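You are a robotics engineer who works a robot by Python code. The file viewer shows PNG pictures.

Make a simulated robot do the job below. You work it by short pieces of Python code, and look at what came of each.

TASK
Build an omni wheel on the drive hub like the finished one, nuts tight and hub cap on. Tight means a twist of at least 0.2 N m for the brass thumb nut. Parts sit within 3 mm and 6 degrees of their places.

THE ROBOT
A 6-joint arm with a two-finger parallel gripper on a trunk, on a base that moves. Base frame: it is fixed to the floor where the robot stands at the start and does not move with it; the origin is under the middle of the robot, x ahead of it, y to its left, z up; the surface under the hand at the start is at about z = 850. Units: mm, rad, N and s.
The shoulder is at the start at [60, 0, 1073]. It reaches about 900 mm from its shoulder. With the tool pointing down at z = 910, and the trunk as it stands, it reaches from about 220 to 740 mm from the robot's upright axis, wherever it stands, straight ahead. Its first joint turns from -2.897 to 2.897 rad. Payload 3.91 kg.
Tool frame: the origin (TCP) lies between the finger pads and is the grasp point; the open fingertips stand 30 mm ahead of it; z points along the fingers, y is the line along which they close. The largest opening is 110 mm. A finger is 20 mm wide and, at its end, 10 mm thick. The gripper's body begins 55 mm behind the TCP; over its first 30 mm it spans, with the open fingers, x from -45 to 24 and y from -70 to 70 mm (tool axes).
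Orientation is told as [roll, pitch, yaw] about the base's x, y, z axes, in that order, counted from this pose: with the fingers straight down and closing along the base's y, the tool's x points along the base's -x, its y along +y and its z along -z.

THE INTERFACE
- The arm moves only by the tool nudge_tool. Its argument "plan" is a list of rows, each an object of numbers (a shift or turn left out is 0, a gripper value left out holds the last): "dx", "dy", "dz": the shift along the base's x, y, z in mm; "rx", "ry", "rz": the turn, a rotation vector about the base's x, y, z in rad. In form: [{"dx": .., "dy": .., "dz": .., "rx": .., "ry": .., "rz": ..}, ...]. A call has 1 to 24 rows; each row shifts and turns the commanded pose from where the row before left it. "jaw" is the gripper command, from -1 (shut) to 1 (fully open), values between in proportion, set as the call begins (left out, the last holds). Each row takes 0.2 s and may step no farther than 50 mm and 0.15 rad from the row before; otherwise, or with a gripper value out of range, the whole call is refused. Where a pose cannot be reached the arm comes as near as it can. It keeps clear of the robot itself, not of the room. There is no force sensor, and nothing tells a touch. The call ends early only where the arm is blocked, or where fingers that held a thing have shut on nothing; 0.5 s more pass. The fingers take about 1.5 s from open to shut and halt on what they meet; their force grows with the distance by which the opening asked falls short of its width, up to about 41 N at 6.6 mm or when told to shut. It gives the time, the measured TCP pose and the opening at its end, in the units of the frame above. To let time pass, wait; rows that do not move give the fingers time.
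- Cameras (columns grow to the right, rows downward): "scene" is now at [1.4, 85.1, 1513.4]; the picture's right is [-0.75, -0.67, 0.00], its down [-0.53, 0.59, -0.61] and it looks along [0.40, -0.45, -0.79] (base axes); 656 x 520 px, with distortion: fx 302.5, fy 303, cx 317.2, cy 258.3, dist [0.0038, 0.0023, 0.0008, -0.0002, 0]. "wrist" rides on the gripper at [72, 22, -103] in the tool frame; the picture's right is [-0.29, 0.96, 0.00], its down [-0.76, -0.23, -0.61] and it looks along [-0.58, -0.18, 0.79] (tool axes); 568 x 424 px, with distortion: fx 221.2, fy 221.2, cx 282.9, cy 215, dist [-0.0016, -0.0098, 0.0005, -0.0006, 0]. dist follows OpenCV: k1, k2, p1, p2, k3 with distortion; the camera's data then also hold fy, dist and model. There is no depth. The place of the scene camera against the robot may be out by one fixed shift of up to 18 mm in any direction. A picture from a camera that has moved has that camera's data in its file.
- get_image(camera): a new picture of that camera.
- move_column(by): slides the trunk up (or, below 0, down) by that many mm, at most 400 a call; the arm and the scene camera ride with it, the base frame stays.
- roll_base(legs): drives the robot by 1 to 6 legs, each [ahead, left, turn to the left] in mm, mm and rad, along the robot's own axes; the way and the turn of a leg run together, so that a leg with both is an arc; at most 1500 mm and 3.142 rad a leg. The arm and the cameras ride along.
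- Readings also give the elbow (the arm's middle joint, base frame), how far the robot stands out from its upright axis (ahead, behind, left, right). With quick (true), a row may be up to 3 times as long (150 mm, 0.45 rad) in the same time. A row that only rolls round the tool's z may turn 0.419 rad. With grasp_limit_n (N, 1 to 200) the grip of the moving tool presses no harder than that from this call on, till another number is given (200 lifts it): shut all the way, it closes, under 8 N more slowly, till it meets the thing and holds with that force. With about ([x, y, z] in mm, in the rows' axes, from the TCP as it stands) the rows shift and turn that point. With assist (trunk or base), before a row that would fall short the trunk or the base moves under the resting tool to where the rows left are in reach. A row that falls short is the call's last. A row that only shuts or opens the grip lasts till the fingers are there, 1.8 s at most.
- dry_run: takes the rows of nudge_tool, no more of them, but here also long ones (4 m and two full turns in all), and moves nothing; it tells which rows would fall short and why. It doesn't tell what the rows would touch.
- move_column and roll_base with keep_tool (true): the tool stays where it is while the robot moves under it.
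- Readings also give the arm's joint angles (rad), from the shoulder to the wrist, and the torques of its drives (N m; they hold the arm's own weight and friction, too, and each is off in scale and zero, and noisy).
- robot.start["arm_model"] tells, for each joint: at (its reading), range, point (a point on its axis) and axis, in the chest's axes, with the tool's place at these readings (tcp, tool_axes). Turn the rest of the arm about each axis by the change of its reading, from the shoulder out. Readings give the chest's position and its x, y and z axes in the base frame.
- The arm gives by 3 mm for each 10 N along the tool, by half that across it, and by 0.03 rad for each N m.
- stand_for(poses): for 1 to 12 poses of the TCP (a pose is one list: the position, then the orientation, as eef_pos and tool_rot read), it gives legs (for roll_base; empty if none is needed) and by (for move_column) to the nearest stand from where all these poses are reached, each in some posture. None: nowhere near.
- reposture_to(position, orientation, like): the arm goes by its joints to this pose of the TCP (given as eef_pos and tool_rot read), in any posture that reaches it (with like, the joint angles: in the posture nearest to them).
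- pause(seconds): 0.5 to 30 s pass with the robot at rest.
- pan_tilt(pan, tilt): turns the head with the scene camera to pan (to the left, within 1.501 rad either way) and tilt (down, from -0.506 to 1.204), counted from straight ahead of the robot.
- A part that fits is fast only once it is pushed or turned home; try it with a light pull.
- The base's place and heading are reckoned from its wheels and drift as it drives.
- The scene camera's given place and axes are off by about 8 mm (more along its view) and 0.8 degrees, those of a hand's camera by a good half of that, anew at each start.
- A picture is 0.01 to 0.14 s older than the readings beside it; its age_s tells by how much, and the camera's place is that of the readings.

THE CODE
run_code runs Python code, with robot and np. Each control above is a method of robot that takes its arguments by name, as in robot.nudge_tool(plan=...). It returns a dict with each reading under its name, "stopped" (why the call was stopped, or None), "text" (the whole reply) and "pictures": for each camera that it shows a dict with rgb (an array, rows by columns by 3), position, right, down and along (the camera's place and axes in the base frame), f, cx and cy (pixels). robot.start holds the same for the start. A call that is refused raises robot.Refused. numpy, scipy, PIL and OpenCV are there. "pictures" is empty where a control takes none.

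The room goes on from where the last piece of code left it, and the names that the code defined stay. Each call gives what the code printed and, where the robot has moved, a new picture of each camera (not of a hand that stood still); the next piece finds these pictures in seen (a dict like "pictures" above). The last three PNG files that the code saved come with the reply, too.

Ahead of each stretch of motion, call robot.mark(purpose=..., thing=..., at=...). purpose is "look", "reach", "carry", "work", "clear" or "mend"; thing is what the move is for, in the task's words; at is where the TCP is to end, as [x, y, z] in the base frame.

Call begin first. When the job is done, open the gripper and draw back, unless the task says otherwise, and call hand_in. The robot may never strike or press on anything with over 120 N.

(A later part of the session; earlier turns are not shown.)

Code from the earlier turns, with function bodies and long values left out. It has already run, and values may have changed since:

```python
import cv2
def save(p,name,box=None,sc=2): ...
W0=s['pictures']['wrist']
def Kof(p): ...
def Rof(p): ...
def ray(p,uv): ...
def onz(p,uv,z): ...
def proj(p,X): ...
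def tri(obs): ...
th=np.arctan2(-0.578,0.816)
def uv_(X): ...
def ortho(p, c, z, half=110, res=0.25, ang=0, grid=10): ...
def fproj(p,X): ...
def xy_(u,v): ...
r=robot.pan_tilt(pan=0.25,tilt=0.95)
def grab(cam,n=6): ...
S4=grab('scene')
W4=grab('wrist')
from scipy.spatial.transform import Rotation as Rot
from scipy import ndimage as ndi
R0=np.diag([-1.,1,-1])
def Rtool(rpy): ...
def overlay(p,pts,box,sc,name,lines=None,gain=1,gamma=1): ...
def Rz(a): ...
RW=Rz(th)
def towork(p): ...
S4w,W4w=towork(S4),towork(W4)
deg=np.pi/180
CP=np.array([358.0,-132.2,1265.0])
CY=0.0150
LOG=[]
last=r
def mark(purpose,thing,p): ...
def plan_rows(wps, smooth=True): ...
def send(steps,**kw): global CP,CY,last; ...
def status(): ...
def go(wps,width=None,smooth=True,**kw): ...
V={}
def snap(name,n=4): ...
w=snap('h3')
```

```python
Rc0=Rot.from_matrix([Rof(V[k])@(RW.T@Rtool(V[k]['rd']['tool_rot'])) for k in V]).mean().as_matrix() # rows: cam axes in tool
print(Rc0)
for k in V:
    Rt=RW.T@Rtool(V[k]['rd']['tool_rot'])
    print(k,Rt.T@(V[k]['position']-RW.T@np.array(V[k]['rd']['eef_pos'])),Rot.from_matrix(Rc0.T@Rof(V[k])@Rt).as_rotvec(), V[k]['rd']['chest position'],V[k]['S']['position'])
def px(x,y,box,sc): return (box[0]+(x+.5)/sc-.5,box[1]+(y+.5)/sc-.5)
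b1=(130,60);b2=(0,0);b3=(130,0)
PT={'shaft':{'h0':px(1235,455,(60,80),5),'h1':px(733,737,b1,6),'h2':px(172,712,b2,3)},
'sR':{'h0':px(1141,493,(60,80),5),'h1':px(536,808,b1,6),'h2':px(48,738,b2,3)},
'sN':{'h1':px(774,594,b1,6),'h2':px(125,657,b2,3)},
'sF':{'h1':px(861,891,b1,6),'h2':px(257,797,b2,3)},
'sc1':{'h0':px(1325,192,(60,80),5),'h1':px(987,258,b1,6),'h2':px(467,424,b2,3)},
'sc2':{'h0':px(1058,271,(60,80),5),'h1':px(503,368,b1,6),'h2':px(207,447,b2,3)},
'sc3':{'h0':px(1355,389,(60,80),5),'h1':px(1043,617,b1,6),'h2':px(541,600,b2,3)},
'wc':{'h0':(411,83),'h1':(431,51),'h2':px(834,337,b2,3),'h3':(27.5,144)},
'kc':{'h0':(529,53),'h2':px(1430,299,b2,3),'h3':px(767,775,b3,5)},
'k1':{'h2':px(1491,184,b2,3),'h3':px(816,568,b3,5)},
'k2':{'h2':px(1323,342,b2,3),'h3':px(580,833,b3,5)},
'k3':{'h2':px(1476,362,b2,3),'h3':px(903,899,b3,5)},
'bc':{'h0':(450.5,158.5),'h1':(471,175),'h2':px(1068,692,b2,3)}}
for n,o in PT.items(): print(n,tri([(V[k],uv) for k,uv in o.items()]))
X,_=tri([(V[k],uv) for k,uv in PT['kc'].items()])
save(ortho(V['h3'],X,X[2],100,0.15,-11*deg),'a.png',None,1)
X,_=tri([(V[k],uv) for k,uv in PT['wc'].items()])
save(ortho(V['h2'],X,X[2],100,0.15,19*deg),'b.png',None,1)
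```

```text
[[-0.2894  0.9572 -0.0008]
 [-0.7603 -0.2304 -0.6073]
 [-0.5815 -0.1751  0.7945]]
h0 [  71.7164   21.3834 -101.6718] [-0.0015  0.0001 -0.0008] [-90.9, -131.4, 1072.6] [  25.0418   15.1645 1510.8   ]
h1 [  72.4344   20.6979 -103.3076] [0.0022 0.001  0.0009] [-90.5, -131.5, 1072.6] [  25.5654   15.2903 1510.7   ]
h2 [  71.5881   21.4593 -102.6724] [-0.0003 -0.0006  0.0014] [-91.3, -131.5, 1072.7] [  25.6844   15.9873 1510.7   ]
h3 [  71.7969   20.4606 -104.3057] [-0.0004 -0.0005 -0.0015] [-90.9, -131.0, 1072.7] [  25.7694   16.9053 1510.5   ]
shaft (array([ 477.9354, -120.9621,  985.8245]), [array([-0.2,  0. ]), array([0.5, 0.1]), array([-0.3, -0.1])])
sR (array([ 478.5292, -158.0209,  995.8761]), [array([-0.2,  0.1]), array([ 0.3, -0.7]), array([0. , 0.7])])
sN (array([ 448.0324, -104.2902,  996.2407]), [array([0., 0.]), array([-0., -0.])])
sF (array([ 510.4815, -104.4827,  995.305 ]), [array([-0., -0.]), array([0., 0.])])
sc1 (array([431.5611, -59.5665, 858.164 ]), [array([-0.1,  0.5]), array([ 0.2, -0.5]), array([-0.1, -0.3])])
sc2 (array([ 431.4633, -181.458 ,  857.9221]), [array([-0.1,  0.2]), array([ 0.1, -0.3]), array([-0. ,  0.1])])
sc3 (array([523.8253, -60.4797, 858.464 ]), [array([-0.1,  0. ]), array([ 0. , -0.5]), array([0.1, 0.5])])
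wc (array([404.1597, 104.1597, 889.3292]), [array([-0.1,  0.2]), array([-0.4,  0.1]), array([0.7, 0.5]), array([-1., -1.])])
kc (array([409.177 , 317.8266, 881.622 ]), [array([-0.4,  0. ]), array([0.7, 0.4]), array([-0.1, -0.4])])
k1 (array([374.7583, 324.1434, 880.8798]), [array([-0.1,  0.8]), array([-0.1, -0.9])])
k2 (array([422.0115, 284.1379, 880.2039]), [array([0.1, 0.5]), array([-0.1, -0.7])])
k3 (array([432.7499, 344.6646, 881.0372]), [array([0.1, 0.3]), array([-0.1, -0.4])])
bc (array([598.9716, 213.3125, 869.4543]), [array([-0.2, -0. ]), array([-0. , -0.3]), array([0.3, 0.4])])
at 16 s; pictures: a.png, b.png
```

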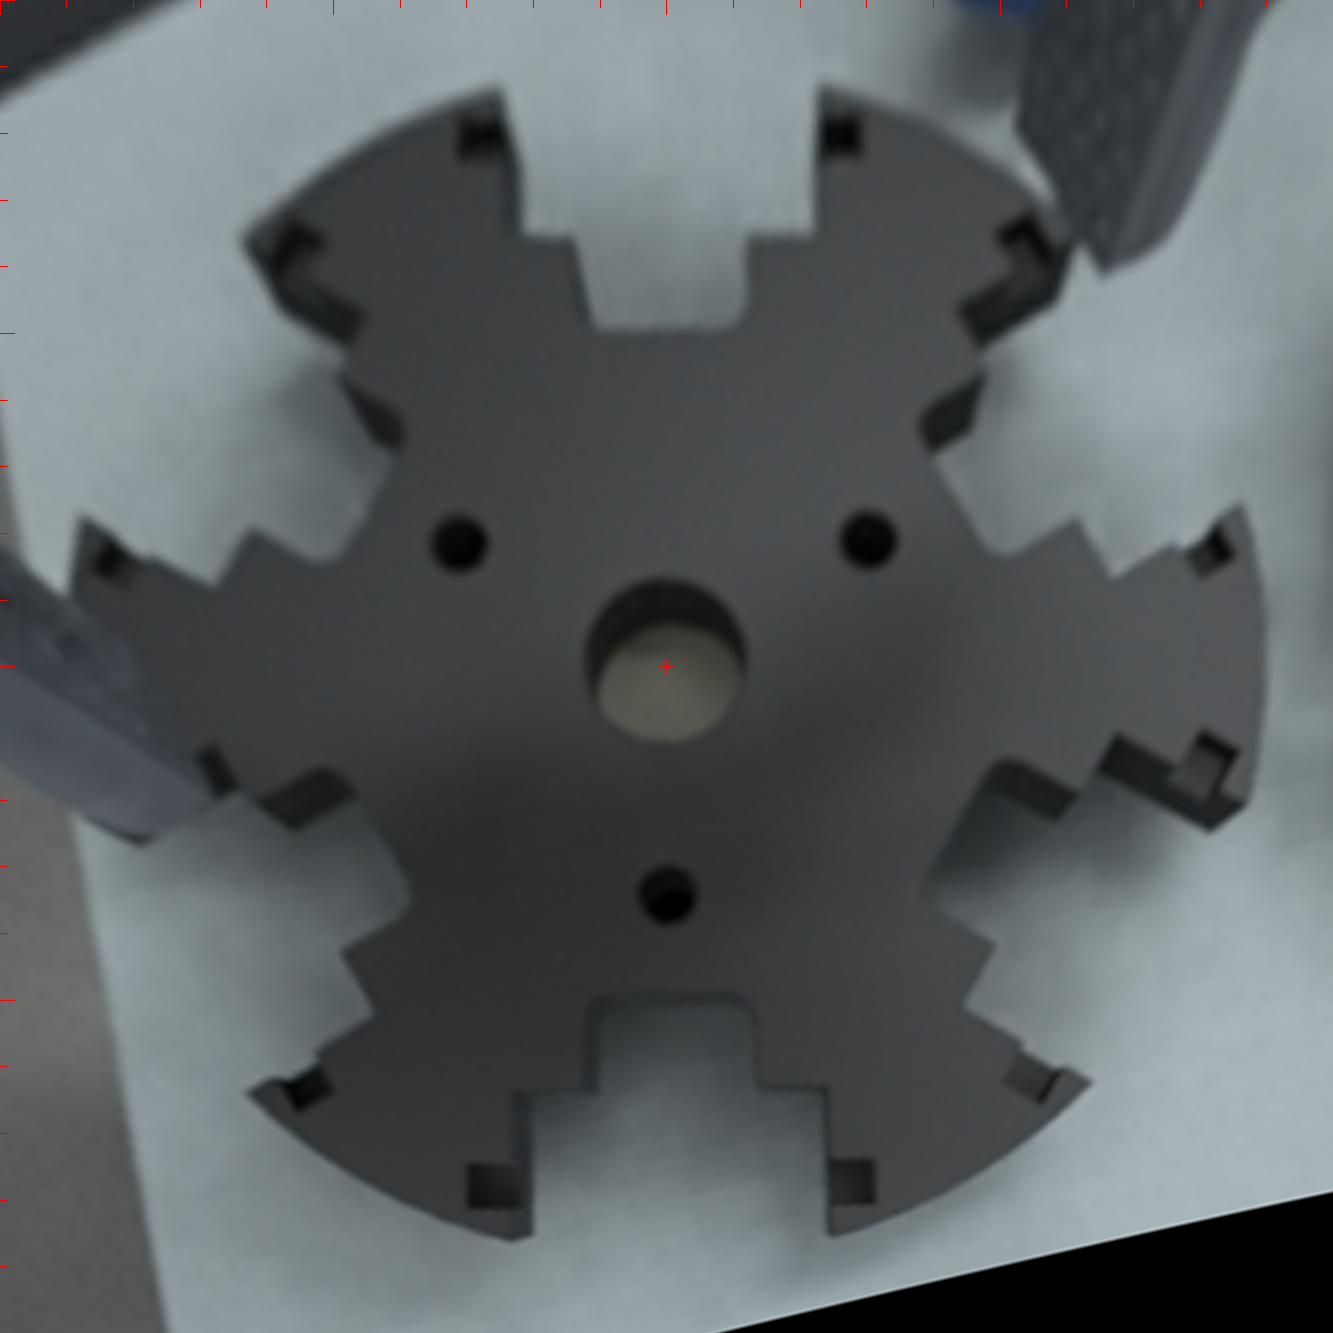

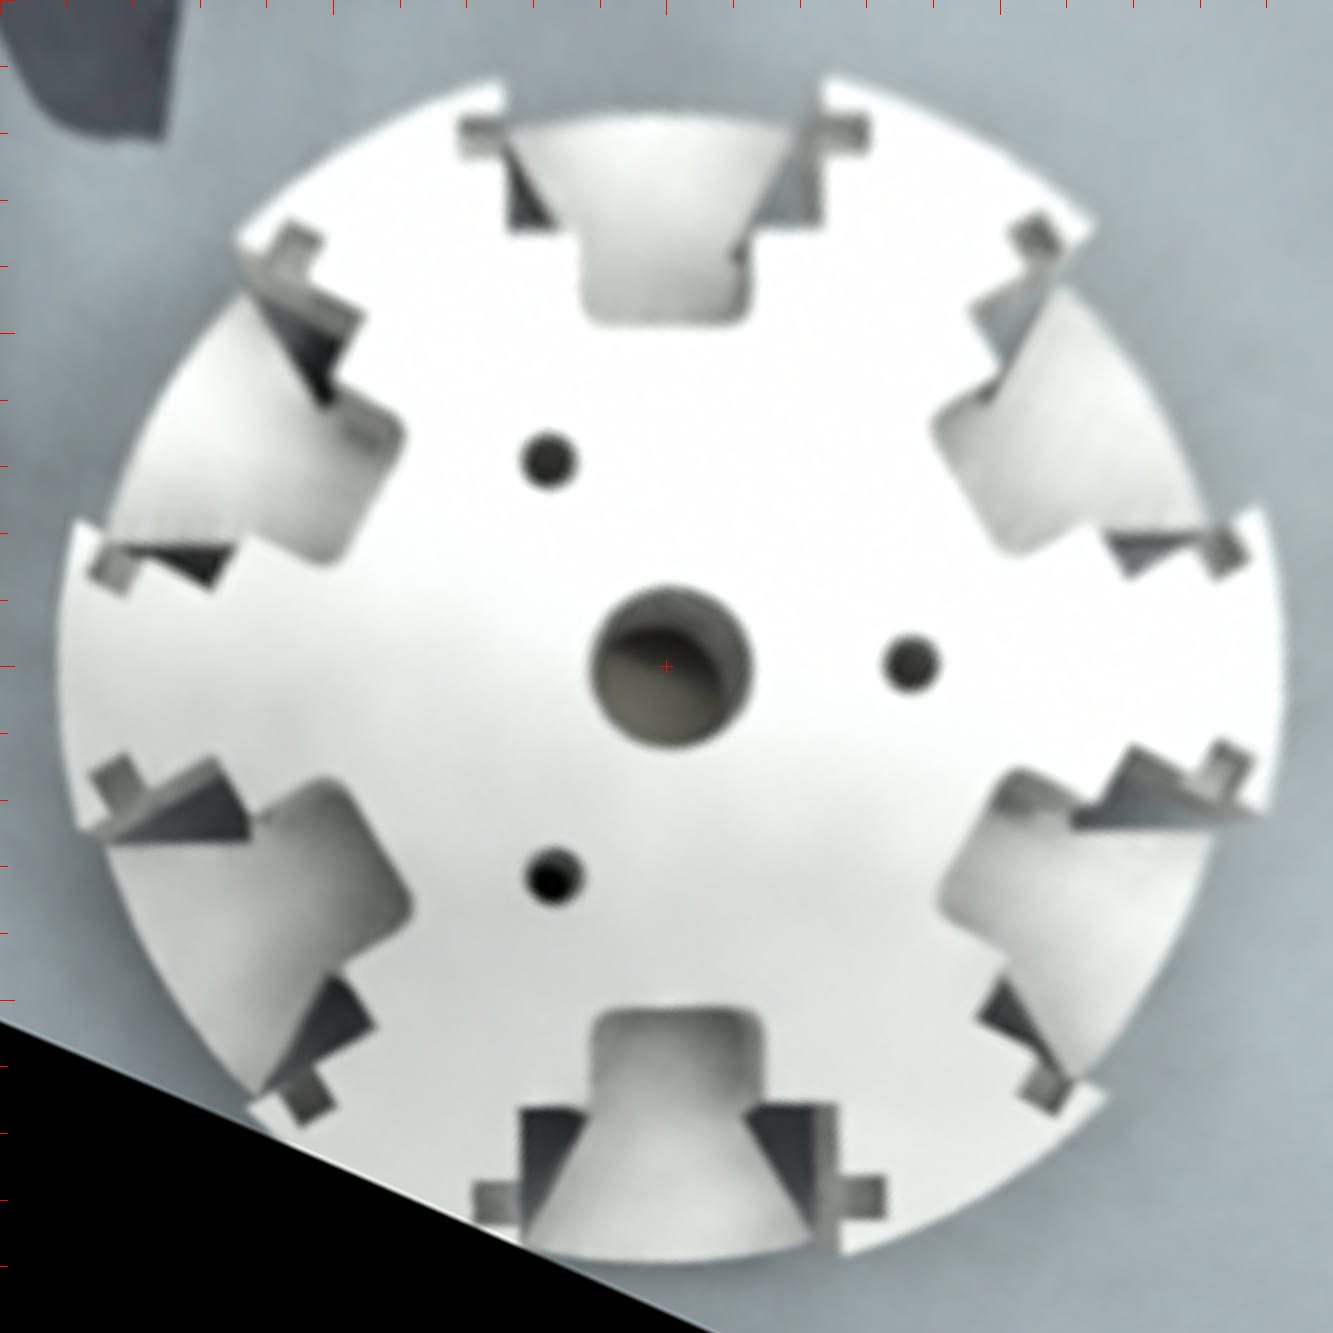

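```python
c0=np.array([72,21.6,-103.])
P={};PR={}
def setp(n,v,sig=None,mean=None):
    P[n]=np.array(v,float)
    if sig is not None: PR[n]=(np.array(v if mean is None else mean,float),np.ones(len(P[n]))*np.array(sig,float))
def rv(v): return cv2.Rodrigues(np.array(v,float))[0]
setp('he',np.zeros(6),[3,3,3,.008,.008,.008])
def addview(k):
    w=V[k];Rn=Rz(w['cmd'][3])@R0
    R1=RW.T@Rtool(w['rd']['tool_rot']);R2=Rof(w).T@Rc0
    rr=(Rot.from_matrix(R1@Rn.T).as_rotvec()+Rot.from_matrix(R2@Rn.T).as_rotvec())/2
    p=(RW.T@np.array(w['rd']['eef_pos'])+w['position']-rv(rr)@Rn@c0)/2
    setp('T_'+k,np.r_[p,rr],[.6,.6,.6,.0015,.0015,.0015])
def tool(k,Q=None):
    Q=Q or P;t=Q['T_'+k];return t[:3],rv(t[3:])@Rz(V[k]['cmd'][3])@R0
def camRT(k,Q=None):
    Q=Q or P;p,R=tool(k,Q)
    return p+R@(c0+Q['he'][:3]),Rc0@rv(Q['he'][3:])@R.T
def cam(k):
    p,R=camRT(k);q=dict(V[k]);q.update(position=p,right=R[0],down=R[1],along=R[2]);return q
def wproj(C,X):
    Xc=(X-C[0])@C[1].T;z=np.maximum(Xc[...,2],5)
    x=np.clip(Xc[...,0]/z,-1.8,1.8);y=np.clip(Xc[...,1]/z,-1.5,1.5)
    k1,k2,p1,p2,k3=W0['dist'];r2=x*x+y*y;f=1+k1*r2+k2*r2*r2
    return np.stack([221.2*(x*f+2*p1*x*y+p2*(r2+2*x*x))+282.9,221.2*(y*f+p1*(r2+2*y*y)+2*p2*x*y)+215.0],-1)
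def t2w(k,X,Q=None):
    p,R=tool(k,Q);return np.asarray(X,float)@R.T+p
def hullmask(m,uv): cv2.fillConvexPoly(m,cv2.convexHull(np.round(uv).astype(np.int32)),1)
def gmask(k,extra=(),fingers=True,dil=3):
    m=np.zeros((424,568),np.uint8)
    cv2.fillPoly(m,[np.array([(45,424),(93,335),(126,281),(468,214),(510,262),(505,295),(568,385),(568,424)])],1)
    h=V[k]['rd']['grip_width']/2;C=camRT(k)
    if fingers:
      for sy in(-1,1):
        for (z0,z1,t0,t1) in[(30,5,10,10),(10,-55,15,20)]:
            hullmask(m,wproj(C,t2w(k,[[x,sy*(h+y),z] for x in(-10,10) for z,t in((z0,t0),(z1,t1)) for y in(0,t)])))
    for X in extra: hullmask(m,wproj(C,np.array(X,float)))
    m=cv2.dilate(m,np.ones((2*dil+1,2*dil+1),np.uint8))
    m[:4]=1;m[-4:]=1;m[:,:4]=1;m[:,-4:]=1
    return m
def sample(img,uv): 
    return np.stack([ndi.map_coordinates(img[...,c],[uv[...,1],uv[...,0]],order=3,prefilter=False,mode='nearest') for c in range(img.shape[2])],-1)
def coef(k,ch=None):
    key='co'+str(ch)
    if key not in V[k]:
        im=V[k]['rgb'] if ch is None else (V[k]['rgb']@np.array(ch,float))[...,None]
        V[k][key]=np.stack([ndi.spline_filter(im[...,c],3) for c in range(im.shape[2])],-1).astype(np.float32)
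    return V[k][key]
def search(k,uv,n,R,ch=None,sign=0):
    ts=np.arange(-R-1,R+1.01,.25);tg=np.stack([-n[:,1],n[:,0]],1)
    pr=sum(sample(coef(k,ch),uv[:,None]+ts[None,:,None]*n[:,None]+o*tg[:,None]) for o in(-.6,0,.6))/3
    g=ndi.gaussian_filter1d(pr,2,axis=1,order=1,mode='nearest')*4
    g=np.sqrt((g**2).mean(-1)) if sign==0 else np.maximum(sign*g.mean(-1),0)
    pk=(g[:,1:-1]>=g[:,:-2])&(g[:,1:-1]>g[:,2:])&(np.abs(ts[1:-1])<=R)
    sc=g[:,1:-1]*pk*np.exp(-.5*(ts[1:-1]/R)**2)
    i=sc.argmax(1)+1;a=np.arange(len(uv))
    g0,g1,g2=g[a,i-1],g[a,i],g[a,i+1]
    d=ts[i]+.25*np.clip(.5*(g0-g2)/(g0-2*g1+g2-1e-9),-1,1)
    return d,g1*(sc.max(1)>0)
OB={}
def measure(k,name,fn,deps,R=2,extra=(),ch=None,sign=0,gmin=4,sig=.5,fingers=True,dil=3,keep=None):
    # fn(Q,campos,eps)->points ; eps shifts along the curve
    C=camRT(k);X=fn(P,C[0],0);uv=wproj(C,X);t=wproj(C,fn(P,C[0],1e-3))-uv
    t/=np.linalg.norm(t,axis=1)[:,None]+1e-15;n=np.stack([-t[:,1],t[:,0]],1)
    m=gmask(k,extra,fingers,dil);iu=np.clip(np.round(uv).astype(int),0,[567,423]);ok=m[iu[:,1],iu[:,0]]==0
    if keep is not None: ok&=keep(X) if callable(keep) else keep
    d,g=search(k,uv,n,R,ch,sign);ok&=g>gmin
    q=(uv+d[:,None]*n)[ok];n=n[ok];wt=1/np.sqrt(sig**2+(2.5/g[ok])**2)
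    def res(Q):
        C=camRT(k,Q);return ((wproj(C,fn(Q,C[0],0)[ok])-q)*n).sum(1)*wt
    OB[(k,name)]=dict(res=res,deps=['he','T_'+k]+list(deps),q=q,wt=wt,fn=fn,ok=ok)
def addpt(k,name,fn,deps,uv,sig=.4):
    uv=np.array(uv,float).reshape(-1,2)
    OB[(k,name)]=dict(res=lambda Q:((wproj(camRT(k,Q),np.reshape(fn(Q),(-1,3)))-uv)/sig).ravel(),deps=['he','T_'+k]+list(deps),q=uv,wt=np.ones(uv.size)/sig,fn=lambda Q,c,e:np.reshape(fn(Q),(-1,3)),ok=np.ones(len(uv),bool))
def solve(free,keys=None,it=6,show=False):
    keys=[k for k in (keys or OB) if len(OB[k]['q']) and set(OB[k]['deps'])&set(free)]
    ix={};n=0
    for f in free: ix[f]=np.arange(n,n+len(P[f]));n+=len(P[f])
    for _ in range(it):
        H=np.eye(n)*1e-8;b=np.zeros(n)
        for f in free:
            if f in PR: H[ix[f],ix[f]]+=1/PR[f][1]**2;b[ix[f]]+=(P[f]-PR[f][0])/PR[f][1]**2
        for k in keys:
            o=OB[k];r0=o['res'](P);J=[];I=[]
            for f in dict.fromkeys(o['deps']):
                if f in ix:
                    for j in range(len(P[f])):
                        Q=dict(P);Q[f]=P[f].copy();Q[f][j]+=1e-5
                        J.append((o['res'](Q)-r0)/1e-5);I.append(ix[f][j])
            J=np.array(J).T;w=1/(1+(r0/1.0)**2)
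            H[np.ix_(I,I)]+=J.T@(J*w[:,None]);b[I]+=J.T@(r0*w)
        d=-np.linalg.solve(H,b)
        for f in free: P[f]=P[f]+d[ix[f]]
    sd=np.sqrt(np.diag(np.linalg.inv(H)))
    if show:
        for f in free:
            if show is True or f in show:
                if f.startswith('T_'): print(f,'-reading',P[f]-PR[f][0],'-cmd',np.round(P[f][:3]-V[f[2:]]['cmd'][:3],2),P[f][3:])
                else: print(f,P[f],'+-',sd[ix[f]])
        if show is True: print({k[0]+':'+k[1]:(len(OB[k]['q']),round(float(np.median(np.abs(OB[k]['res'](P)/OB[k]['wt']))),2)) for k in keys if len(OB[k]['q'])>1})
def showfit(k,box,sc,name,gamma=.7,lines=None):
    C=camRT(k);pts=[wproj(C,o['fn'](P,C[0],0)[o['ok']]) for kk,o in OB.items() if kk[0]==k]
    return overlay(V[k],np.vstack(pts) if pts else [],box,sc,name,gamma=gamma,lines=lines)
# plate outline: dims R,rn,hn,rp,hp,rs,hs,es,rc,rb,rh
setp('dim',[92,51.3,13,65.7,23.75,80,3.2,31,12.2,36,4.4],1.5)
def plate2d(D,e,hole_off):
    R,rn,hn,rp,hp,rs,hs,es,rc,rb,rh=D;out=[];kind=[]
    def seg(a,b,n,m=.22,kd=0):
        t=(np.linspace(m,1-m,n) if n>1 else np.array([.5]))+e
        out.append(np.array(a)+t[:,None]*(np.array(b)-np.array(a)));kind.extend([kd]*n)
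    seg((rs+hs,-hp),(rs+hs,-es),1,kd=1);seg((rs+hs,-es),(rs-hs,-es),1,kd=1);seg((rs-hs,-es),(rs-hs,-hp),1,kd=1)
    seg((rs-hs,-hp),(rp,-hp),3);seg((rp,-hp),(rp,-hn),3);seg((rp,-hn),(rn+2,-hn),3);seg((rn,-hn),(rn,hn),6)
    seg((rn+2,hn),(rp,hn),3);seg((rp,hn),(rp,hp),3);seg((rp,hp),(rs-hs,hp),3)
    seg((rs-hs,hp),(rs-hs,es),1,kd=1);seg((rs-hs,es),(rs+hs,es),1,kd=1);seg((rs+hs,es),(rs+hs,hp),1,kd=1)
    a=(np.linspace(17,43,12)+e*30)*deg;out.append(R*np.c_[np.cos(a),np.sin(a)]);kind.extend([2]*12)
    z=np.vstack(out)@[1,1j];z=(z[None]*np.exp(1j*np.arange(6)*np.pi/3)[:,None]).ravel();kind=kind*6
    z=np.r_[z,rc*np.exp(-1j*(np.arange(24)*np.pi/12+e))];kind+=[3]*24
    for j in range(3): z=np.r_[z,rb*np.exp(1j*(hole_off+j*120)*deg)+rh*np.exp(-1j*(np.arange(10)*np.pi/5+e))];kind+=[4]*10
    return z,np.array(kind)
HO={'K':60,'W':30,'B':30}
def plate_local(n,Q,e):
    z,kd=plate2d(Q['dim'],e,HO[n]);z=z*np.exp(-1j*HO[n]*deg)  # local x points at a stud hole
    return np.c_[z.real,z.imag,np.zeros(len(z))],kd
def place(p,X): return X@(rv([p[4],p[5],0])@Rz(p[3])).T+p[:3]
def measure_plate(k,n,pose,R=2,held=False,**kw):
    def tw(Q,X):
        X=place(Q[pose],X)
        return t2w(k,X@R0,Q) if held else X
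    X,kd=plate_local(n,P,0);T=plate_local(n,P,1e-3)[0]-X;T/=np.linalg.norm(T,axis=1)[:,None]
    N=np.c_[T[:,1],-T[:,0],0*T[:,0]];Xw=tw(P,X);Nw=tw(P,X+N)-Xw;c=camRT(k)[0]
    f=((c-Xw)*Nw).sum(1)/(c-Xw)[:,2]
    wall=f*TH[n]*221/np.linalg.norm(c-Xw,axis=1)
    keep=(f<0)|(wall>4) if n!='W' else (f<0)|(wall>2.5)
    if 'keep' in kw: keep=keep&kw.pop('keep')(Xw,kd)
    bn='bias'+n
    sc=(np.linalg.norm(c-Xw,axis=1)/221)[:,None]
    measure(k,pose,lambda Q,c,e:tw(Q,plate_local(n,Q,e)[0]+N*sc*Q[bn][0]),[pose,'dim',bn],R,keep=keep,**kw)
TH={'K':12,'W':13,'B':6}
for n in 'KWB': setp('bias'+n,[0],.15)
ps=[20,20,20,.1,.001,.001]
setp('K0',[409.8,317.8,880,49*deg,0,0],ps);setp('W0',[404.2,103.5,889.3,49.3*deg,0,0],ps);setp('B0',[599,213,870,49*deg,0,0],ps)
for k in V: addview(k)
for n,o in PT.items():
    setp(n,tri([(V[k],uv) for k,uv in o.items()])[0],50)
    for k,uv in o.items(): addpt(k,n,lambda Q,n=n:Q[n],[n],uv)
setp('fw',[9,30],[1,.4])
addpt('h0','fing',lambda Q:t2w('h0',[[Q['fw'][0]*sx,55*sy,Q['fw'][1]] for sy in(-1,1) for sx in(1,-1)],Q),['fw'],[px(751,160,(130,180),10),px(875,345,(130,180),10),px(146,209,(350,130),10),px(171,481,(350,130),10)],.4)
TV=lambda:['T_'+k for k in V if 'T_'+k in P]
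solve(['he','fw']+TV()+list(PT),it=20,show=True)
```

```text
he [ 0.8107  1.041   0.7286 -0.0059  0.0009 -0.0028] +- [0.68   0.4834 0.6078 0.0026 0.0042 0.0027]
fw [ 9.2386 29.9852] +- [0.2462 0.3964]
T_h0 -reading [-0.0204 -0.041   0.0047 -0.0002  0.      0.0002] -cmd [ 0.24 -0.23 -0.15] [-0.001  -0.001   0.0011]
T_h1 -reading [-0.1103 -0.0483  0.0245 -0.0001  0.0003  0.0001] -cmd [-0.66 -2.65  1.39] [-0.0018 -0.0024 -0.0014]
T_h2 -reading [ 0.3371  0.1755 -0.1193  0.0002 -0.0005  0.    ] -cmd [-1.14 -1.77  0.71] [-0.0045  0.0019  0.0006]
T_h3 -reading [-0.206  -0.0849  0.0924 -0.      0.0001 -0.0005] -cmd [-1.78 -1.37 -0.36] [-0.0025 -0.0026  0.0045]
shaft [ 477.1392 -121.961   986.0111] +- [1.0135 0.7351 1.2293]
sR [ 477.4793 -158.7207  996.7867] +- [1.0799 0.8047 1.3117]
sN [ 446.7901 -104.4624  996.8913] +- [0.872  0.7221 1.1659]
sF [ 509.0548 -104.8124  996.1137] +- [1.0822 0.8224 1.2736]
sc1 [431.4836 -61.2042 857.2568] +- [1.2482 0.8468 1.6228]
sc2 [ 430.6309 -183.1171  858.0848] +- [1.5203 1.0717 1.8491]
sc3 [523.4931 -62.3185 857.9488] +- [1.5022 0.9566 1.8528]
wc [403.8636 102.9993 887.8832] +- [0.7985 0.7358 0.974 ]
kc [409.7627 318.0882 877.707 ] +- [0.9272 0.7147 1.7998]
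k1 [374.8084 324.4998 877.8711] +- [0.7996 0.7369 1.939 ]
k2 [422.2277 283.9921 877.7405] +- [0.9202 0.6493 1.601 ]
k3 [433.4547 345.165  877.6788] +- [1.1173 0.8576 1.9661]
bc [600.4045 212.3885 866.3089] +- [1.8169 1.5546 2.3122]
{'h0:fing': (4, 0.15)}
at 16 s; pictures: none, as the robot has not moved
```

```python
P['K0'][:3]=P['kc'];P['W0'][:3]=P['wc'];P['B0'][:3]=P['bc']
for n in('wc','kc','k1','k2','k3','bc'):
    for k in PT[n]: OB.pop((k,n),None)
PTS=['shaft','sR','sN','sF','sc1','sc2','sc3']
GL=['he','fw','dim','K0','W0','B0','biasK','biasW','biasB']+PTS
for R in(2.5,1.5,1.2):
    for k in V:
        for n in 'KWB':
            if k=='h3' and n=='B': continue
            measure_plate(k,n,n+'0',R,keep=lambda X,kd:(kd!=1)&(kd!=4) if (k=='h0' or n=='B') else kd>=0)
    solve(GL+TV(),show=R==1.2)
showfit('h3',(0,0,420,260),4,'a.png');showfit('h2',(160,0,568,260),4,'b.png')
```

```text
he [ 1.2888  0.9374  0.9142 -0.0058  0.0042 -0.0017] +- [0.3208 0.2604 0.5514 0.0011 0.0013 0.0019]
fw [ 9.2925 29.9807] +- [0.2232 0.3962]
dim [91.8192 50.9503 13.0891 65.4343 24.0816 79.9722  3.3992 31.0402 12.3277 35.9936  4.2651] +- [0.1685 0.1158 0.0727 0.1333 0.0791 0.144  0.085  0.1146 0.0778 0.092  0.0755]
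K0 [410.6729 317.971  877.4937   0.8674  -0.       0.0006] +- [0.6181 0.5325 0.8288 0.002  0.0009 0.0009]
W0 [404.5915 102.9839 888.6211   0.8669   0.      -0.0003] +- [0.4633 0.3698 0.7963 0.0019 0.0009 0.0009]
B0 [600.3111 212.0932 867.9932   0.8683  -0.0002   0.0001] +- [0.7479 0.6349 1.0129 0.0029 0.001  0.001 ]
biasK [0.0419] +- [0.044]
biasW [0.1252] +- [0.0442]
biasB [0.1041] +- [0.0658]
shaft [ 477.6278 -121.8661  985.8799] +- [0.7299 0.6822 0.9362]
sR [ 478.1587 -158.6742  996.8031] +- [0.7628 0.7448 0.9601]
sN [ 447.2649 -104.4718  996.6138] +- [0.6507 0.6656 0.9042]
sF [ 509.6138 -104.8006  996.0413] +- [0.8363 0.7422 0.9623]
sc1 [432.2867 -60.9299 857.2057] +- [0.6961 0.6174 1.4259]
sc2 [ 431.6048 -182.9676  857.7573] +- [0.8097 0.9463 1.4403]
sc3 [524.4205 -62.0043 858.3084] +- [1.0141 0.6951 1.6458]
T_h0 -reading [-0.258  -0.1323 -0.1409  0.0004  0.0001  0.    ] -cmd [ 0.   -0.32 -0.29] [-0.0003 -0.001   0.0009]
T_h1 -reading [ 0.0746 -0.0231  0.2169  0.0006  0.0005 -0.0007] -cmd [-0.48 -2.62  1.58] [-0.0011 -0.0022 -0.0022]
T_h2 -reading [ 0.4287  0.2037 -0.3823  0.0002 -0.0007 -0.0001] -cmd [-1.05 -1.74  0.44] [-0.0045  0.0016  0.0005]
T_h3 -reading [-0.2475 -0.0463  0.3108 -0.0012 -0.0003  0.0006] -cmd [-1.82 -1.34 -0.14] [-0.0037 -0.003   0.0056]
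{'h0:fing': (4, 0.18), 'h0:K0': (99, 0.13), 'h0:W0': (155, 0.11), 'h0:B0': (98, 0.08), 'h1:K0': (48, 0.1), 'h1:W0': (155, 0.07), 'h1:B0': (92, 0.08), 'h2:K0': (213, 0.11), 'h2:W0': (235, 0.09), 'h2:B0': (21, 0.18), 'h3:K0': (220, 0.09), 'h3:W0': (180, 0.07)}
at 16 s; pictures: a.png, b.png
```

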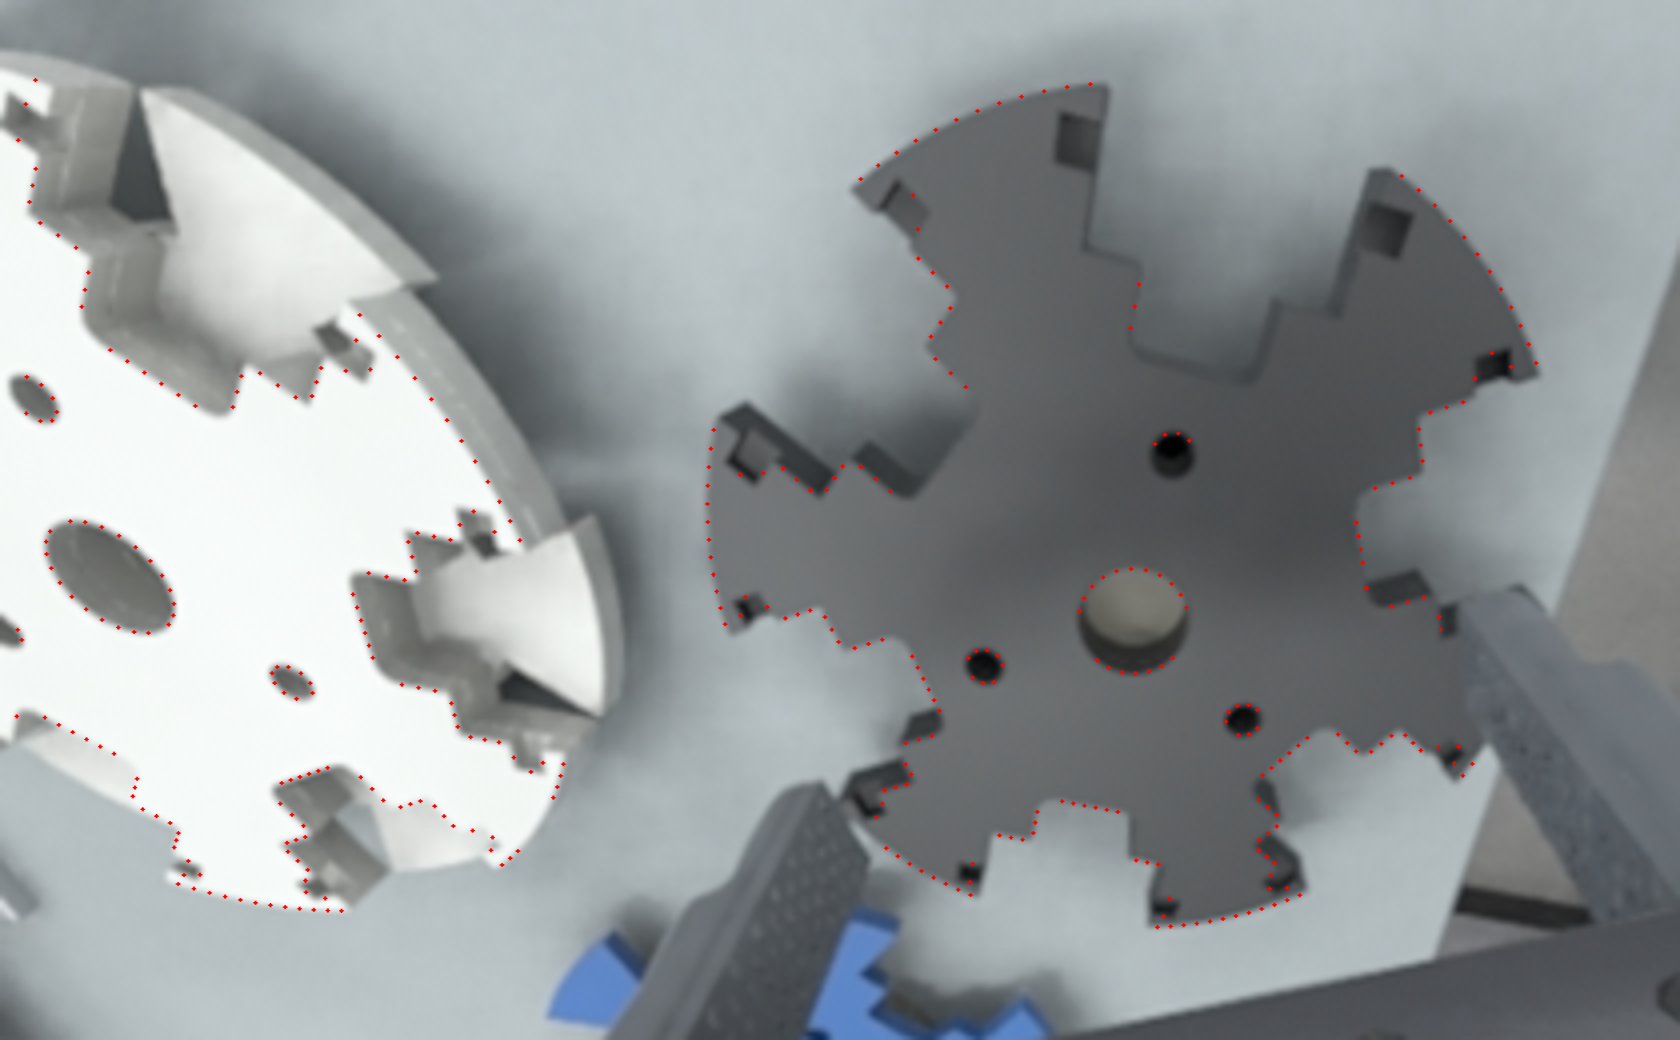

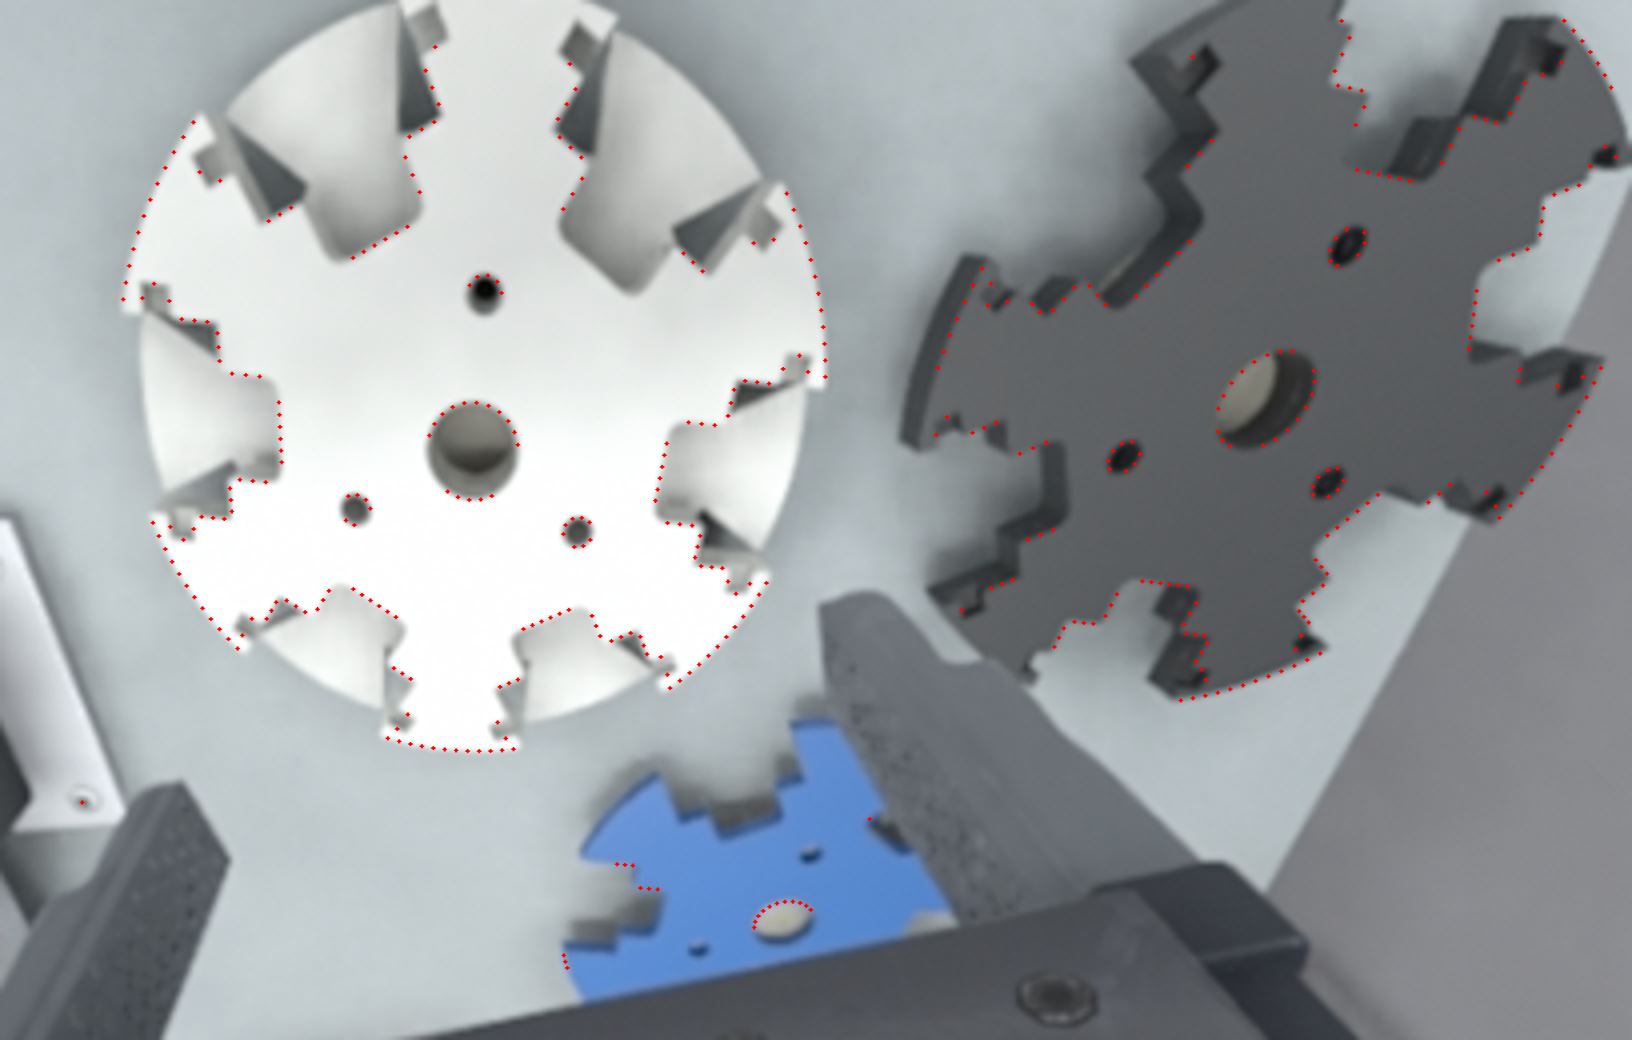

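```python
def vdrop(k,top,uv):
    # height of a pixel lying on the vertical through 'top'
    c=cam(k);d=ray(c,uv);o=c['position'];t=((top[:2]-o[:2])@d[:2])/(d[:2]@d[:2]);X=o+t*d;return round(X[2]-top[2],2),np.round(X[:2]-top[:2],2)
c=cam('h2');t=onz(c,px(985,262,(160,0),4),P['K0'][2]);print('black thick',vdrop('h2',t,px(963,255,(160,0),4)))
t=onz(c,px(924,451,(160,0),4),P['K0'][2]);print('black thick',vdrop('h2',t,px(899,440,(160,0),4)))
c=cam('h3');t=onz(c,px(358,301,(0,0),4),P['W0'][2]);print('white pocket',vdrop('h3',t,px(402,287,(0,0),4)))
def circ(cx,cy,z,R,e,n=60,a0=0,a1=360):
    a=np.linspace(a0,a1,n,endpoint=False)*deg+e;return np.c_[cx+R*np.cos(a),cy+R*np.sin(a),np.full(n,z)]
def scanz(k,n,angs,zs,R=91.9):
    out=[]
    for z in zs:
        f=lambda e:np.vstack([circ(*P[n][:2],P[n][2]-z,R,e,10,a-9,a+9) for a in angs])
        C=camRT(k);uv=wproj(C,f(0));t=wproj(C,f(1e-3))-uv;t/=np.linalg.norm(t,axis=1)[:,None];nn=np.c_[-t[:,1],t[:,0]]
        out.append(np.abs(sample(coef(k),uv+.4*nn)-sample(coef(k),uv-.4*nn)).mean())
    out=np.array(out);return [(round(zs[i],1),round(out[i])) for i in range(1,len(zs)-1) if out[i]>max(out[i-1],out[i+1],3)]
zs=np.arange(-4,40,.2)
print(scanz('h2','K0',[-100.3],zs),scanz('h1','K0',[-100.3],zs),scanz('h3','W0',[79.7,139.7],zs),scanz('h3','W0',[109.7],zs),scanz('h1','B0',[169.7,229.7],zs),scanz('h2','B0',[169.7,229.7],zs))
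print(scanz('h1','W0',[-100.3],zs))
for k,b,sc,uvs in[('h1',b1,6,[(804,457),(607,648),(873,727)]),('h2',b2,3,[(274,548),(362,681)])]:
    for uv,n in zip(uvs,['sN','sR','sF'] if k=='h1' else ['sN','sF']): print(k,n,vdrop(k,P[n],px(*uv,b,sc)))
save(V['h2'],'a.png',(0,120,200,290),7)
```

```text
black thick (np.float64(-13.97), array([-0.66,  0.14]))
black thick (np.float64(-17.48), array([ 0.9 , -0.56]))
white pocket (np.float64(-12.58), array([-0.9 , -0.14]))
[(np.float64(0.0), 13), (np.float64(15.6), 24), (np.float64(28.6), 6)] [(np.float64(0.2), 13), (np.float64(16.0), 18), (np.float64(24.0), 4), (np.float64(29.8), 23), (np.float64(35.6), 26)] [(np.float64(-1.8), 6), (np.float64(0.8), 5), (np.float64(3.6), 5), (np.float64(17.2), 43), (np.float64(28.0), 24), (np.float64(32.2), 3), (np.float64(39.6), 3)] [(np.float64(0.2), 43), (np.float64(5.2), 4), (np.float64(7.4), 5), (np.float64(16.8), 24)] [(np.float64(0.2), 16), (np.float64(6.2), 9), (np.float64(21.0), 9), (np.float64(33.2), 7)] [(np.float64(0.2), 13), (np.float64(7.0), 8), (np.float64(22.6), 8)]
[(np.float64(18.2), 34)]
h1 sN (np.float64(-68.16), array([-0., -0.]))
h1 sR (np.float64(-66.32), array([0.31, 0.36]))
h1 sF (np.float64(-64.6), array([0.07, 0.23]))
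h2 sN (np.float64(-63.61), array([0.07, 0.03]))
h2 sF (np.float64(-61.76), array([0.35, 0.26]))
at 16 s; pictures: a.png
```

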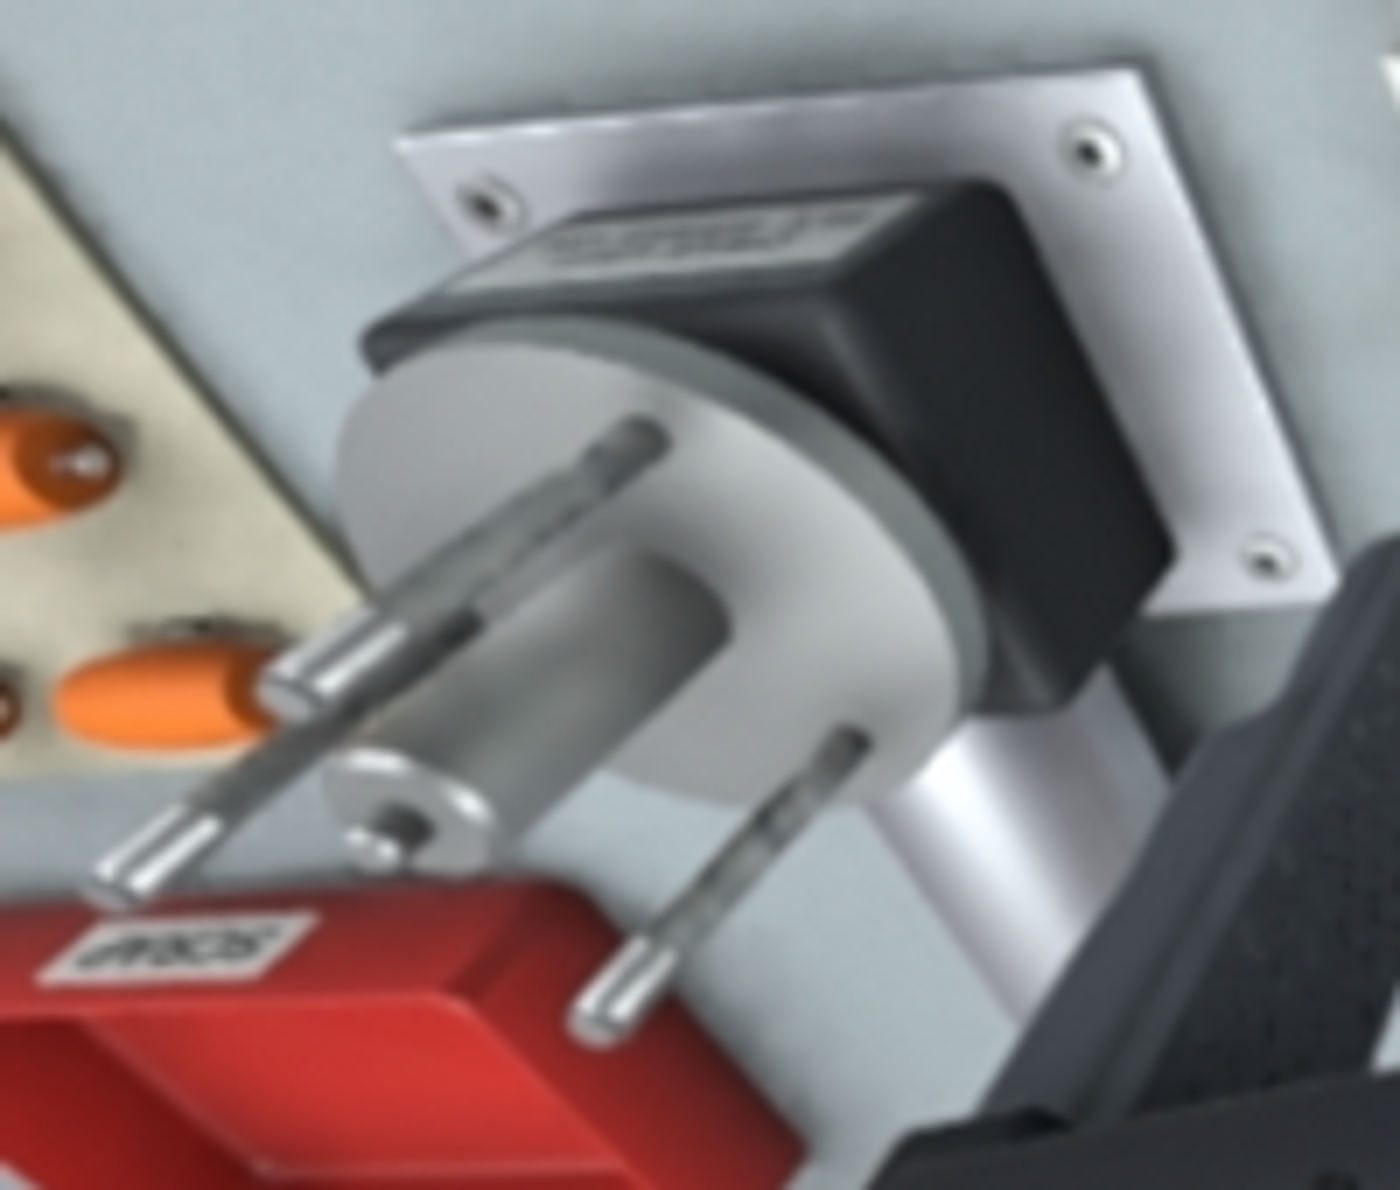

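```python
TH={'K':16,'W':17,'B':6}
setp('H',[478.3,-122.6,934,29.7*deg,0,0],ps)
setp('hd',[46,11,51,3,63,60,75,-78],[3,1,3,.5,3,4,4,5]) # flange R, shaft R,H, stud R,H, base half u,v, base z
setp('hb',[0.0,0,0],[.05,5,5])
def stud(Q,j): a=Q['H'][3]+j*120*deg;return Q['H'][:2]+Q['dim'][9]*np.array([np.cos(a),np.sin(a)])
def cylsil(xy,R,zs,c,e):
    d=c[:2]-xy;L=np.linalg.norm(d);a=np.arctan2(d[1],d[0]);b=np.arccos(min(R/L,1))
    return np.vstack([np.c_[np.full(len(zs),xy[0]+R*np.cos(a+s_*b)),np.full(len(zs),xy[1]+R*np.sin(a+s_*b)),zs+e*s_*10] for s_ in(-1,1)])
def cylpts(xy,R,z0,z1): return np.vstack([circ(*xy,z0,R,0,16),circ(*xy,z1,R,0,16)])
def hub_occ(): return [cylpts(stud(P,j),3,P['H'][2],P['H'][2]+63) for j in range(3)]+[cylpts(P['H'][:2],11,P['H'][2],P['H'][2]+52)]
def measure_hub(k,R=2,extra=(),studs=True):
    oc=hub_occ();extra=list(extra)
    measure(k,'fl',lambda Q,c,e:circ(*Q['H'][:3],Q['hd'][0],e),['H','hd'],R,extra=oc+extra,dil=2)
    if studs:
      for j in range(3):
        measure(k,'st%d'%j,lambda Q,c,e,j=j:cylsil(stud(Q,j),Q['hd'][3],Q['H'][2]+np.linspace(6,46,10),c,e),['H','hd','dim'],min(R,1.2),extra=[o for i,o in enumerate(oc) if i!=j]+extra,dil=1)
    measure(k,'sh',lambda Q,c,e:cylsil(Q['H'][:2],Q['hd'][1],Q['H'][2]+np.linspace(3,46,10),c,e),['H','hd'],R,extra=oc[:3]+extra,dil=1)
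for k,uv in PT['shaft'].items(): OB.pop((k,'shaft'),None)
PT['sN']['h2']=px(290,698,(0,120),7);PT['sR']['h2']=px(110,892,(0,120),7);PT['sF']['h2']=px(597,1028,(0,120),7)
for j,n in enumerate(['sF','sN','sR']):
    for k,uv in PT[n].items(): addpt(k,n,lambda Q,j=j:np.r_[stud(Q,j),Q['H'][2]+Q['hd'][4]],['H','hd','dim'],uv,.5)
for k,uv in[('h1',px(733,737,b1,6)),('h2',px(408,815,(0,120),7))]: addpt(k,'shaft',lambda Q:Q['H'][:3]+[0,0,Q['hd'][2]],['H','hd'],uv,.6)
GL=['he','fw','dim','K0','W0','B0','biasK','biasW','biasB','H','hd','sc1','sc2','sc3']
for R in(2.5,1.5,1.2):
    for k in('h1','h2'): measure_hub(k,R)
    solve(GL+TV(),show=R==1.2)
showfit('h1',(190,80,330,240),7,'a.png');showfit('h2',(0,120,200,290),6,'b.png')
print(P['H'][3]/deg)
```

```text
he [ 1.2519  0.9847  0.9133 -0.006   0.004  -0.002 ] +- [0.3152 0.2569 0.5508 0.0011 0.0012 0.0019]
fw [ 9.2807 29.9801] +- [0.2238 0.3962]
dim [91.8233 50.9529 13.0858 65.4375 24.0767 79.9733  3.3932 31.0361 12.3237 35.9822  4.2631] +- [0.1674 0.1151 0.0725 0.1325 0.0788 0.1436 0.0847 0.1145 0.0776 0.0803 0.0752]
K0 [410.7053 317.9347 877.4641   0.8668  -0.0001   0.0006] +- [0.6173 0.5305 0.8249 0.0019 0.0009 0.0009]
W0 [404.517  102.9519 888.6258   0.8664  -0.0001  -0.0003] +- [0.4582 0.3679 0.7946 0.0019 0.0009 0.0009]
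B0 [600.1887 211.9387 868.0166   0.8681  -0.0003   0.0001] +- [0.7432 0.6298 1.     0.0029 0.001  0.001 ]
biasK [0.0375] +- [0.0438]
biasW [0.124] +- [0.0439]
biasB [0.1043] +- [0.0657]
H [ 477.9638 -122.2983  931.9879    0.5163    0.        0.    ] +- [0.6171 0.5073 0.8299 0.0027 0.001  0.001 ]
hd [ 48.2028  11.524   52.478    3.3422  65.4783  60.      75.     -78.    ] +- [0.1256 0.1077 0.6019 0.0595 0.304  4.     4.     5.    ]
sc1 [432.1398 -60.9665 857.3152] +- [0.6909 0.6158 1.4178]
sc2 [ 431.4135 -182.8976  858.0423] +- [0.8021 0.9391 1.4261]
sc3 [524.222  -62.0353 858.5919] +- [1.0026 0.6916 1.643 ]
T_h0 -reading [-0.2771 -0.058  -0.1593  0.0004  0.0001  0.    ] -cmd [-0.02 -0.25 -0.31] [-0.0003 -0.001   0.0009]
T_h1 -reading [ 0.171  -0.0534  0.2256  0.0007  0.0007 -0.0002] -cmd [-0.38 -2.65  1.59] [-0.001  -0.0019 -0.0017]
T_h2 -reading [ 0.3202  0.1911 -0.3531  0.0001 -0.001  -0.0004] -cmd [-1.16 -1.75  0.47] [-0.0046  0.0014  0.0002]
T_h3 -reading [-0.2161 -0.078   0.2933 -0.0012 -0.0004  0.0004] -cmd [-1.79 -1.37 -0.16] [-0.0036 -0.0031  0.0054]
{'h0:fing': (4, 0.17), 'h0:K0': (99, 0.14), 'h0:W0': (155, 0.11), 'h0:B0': (98, 0.07), 'h1:K0': (48, 0.1), 'h1:W0': (155, 0.06), 'h1:B0': (92, 0.09), 'h2:K0': (213, 0.1), 'h2:W0': (235, 0.08), 'h2:B0': (21, 0.16), 'h3:K0': (220, 0.09), 'h3:W0': (180, 0.07), 'h1:fl': (45, 0.2), 'h1:st0': (19, 0.18), 'h1:st1': (20, 0.28), 'h1:st2': (20, 0.16), 'h1:sh': (20, 0.22), 'h2:fl': (45, 0.16), 'h2:st0': (20, 0.27), 'h2:st1': (18, 0.36), 'h2:st2': (12, 0.14), 'h2:sh': (15, 0.19)}
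29.58114304441717
at 16 s; pictures: a.png, b.png
```

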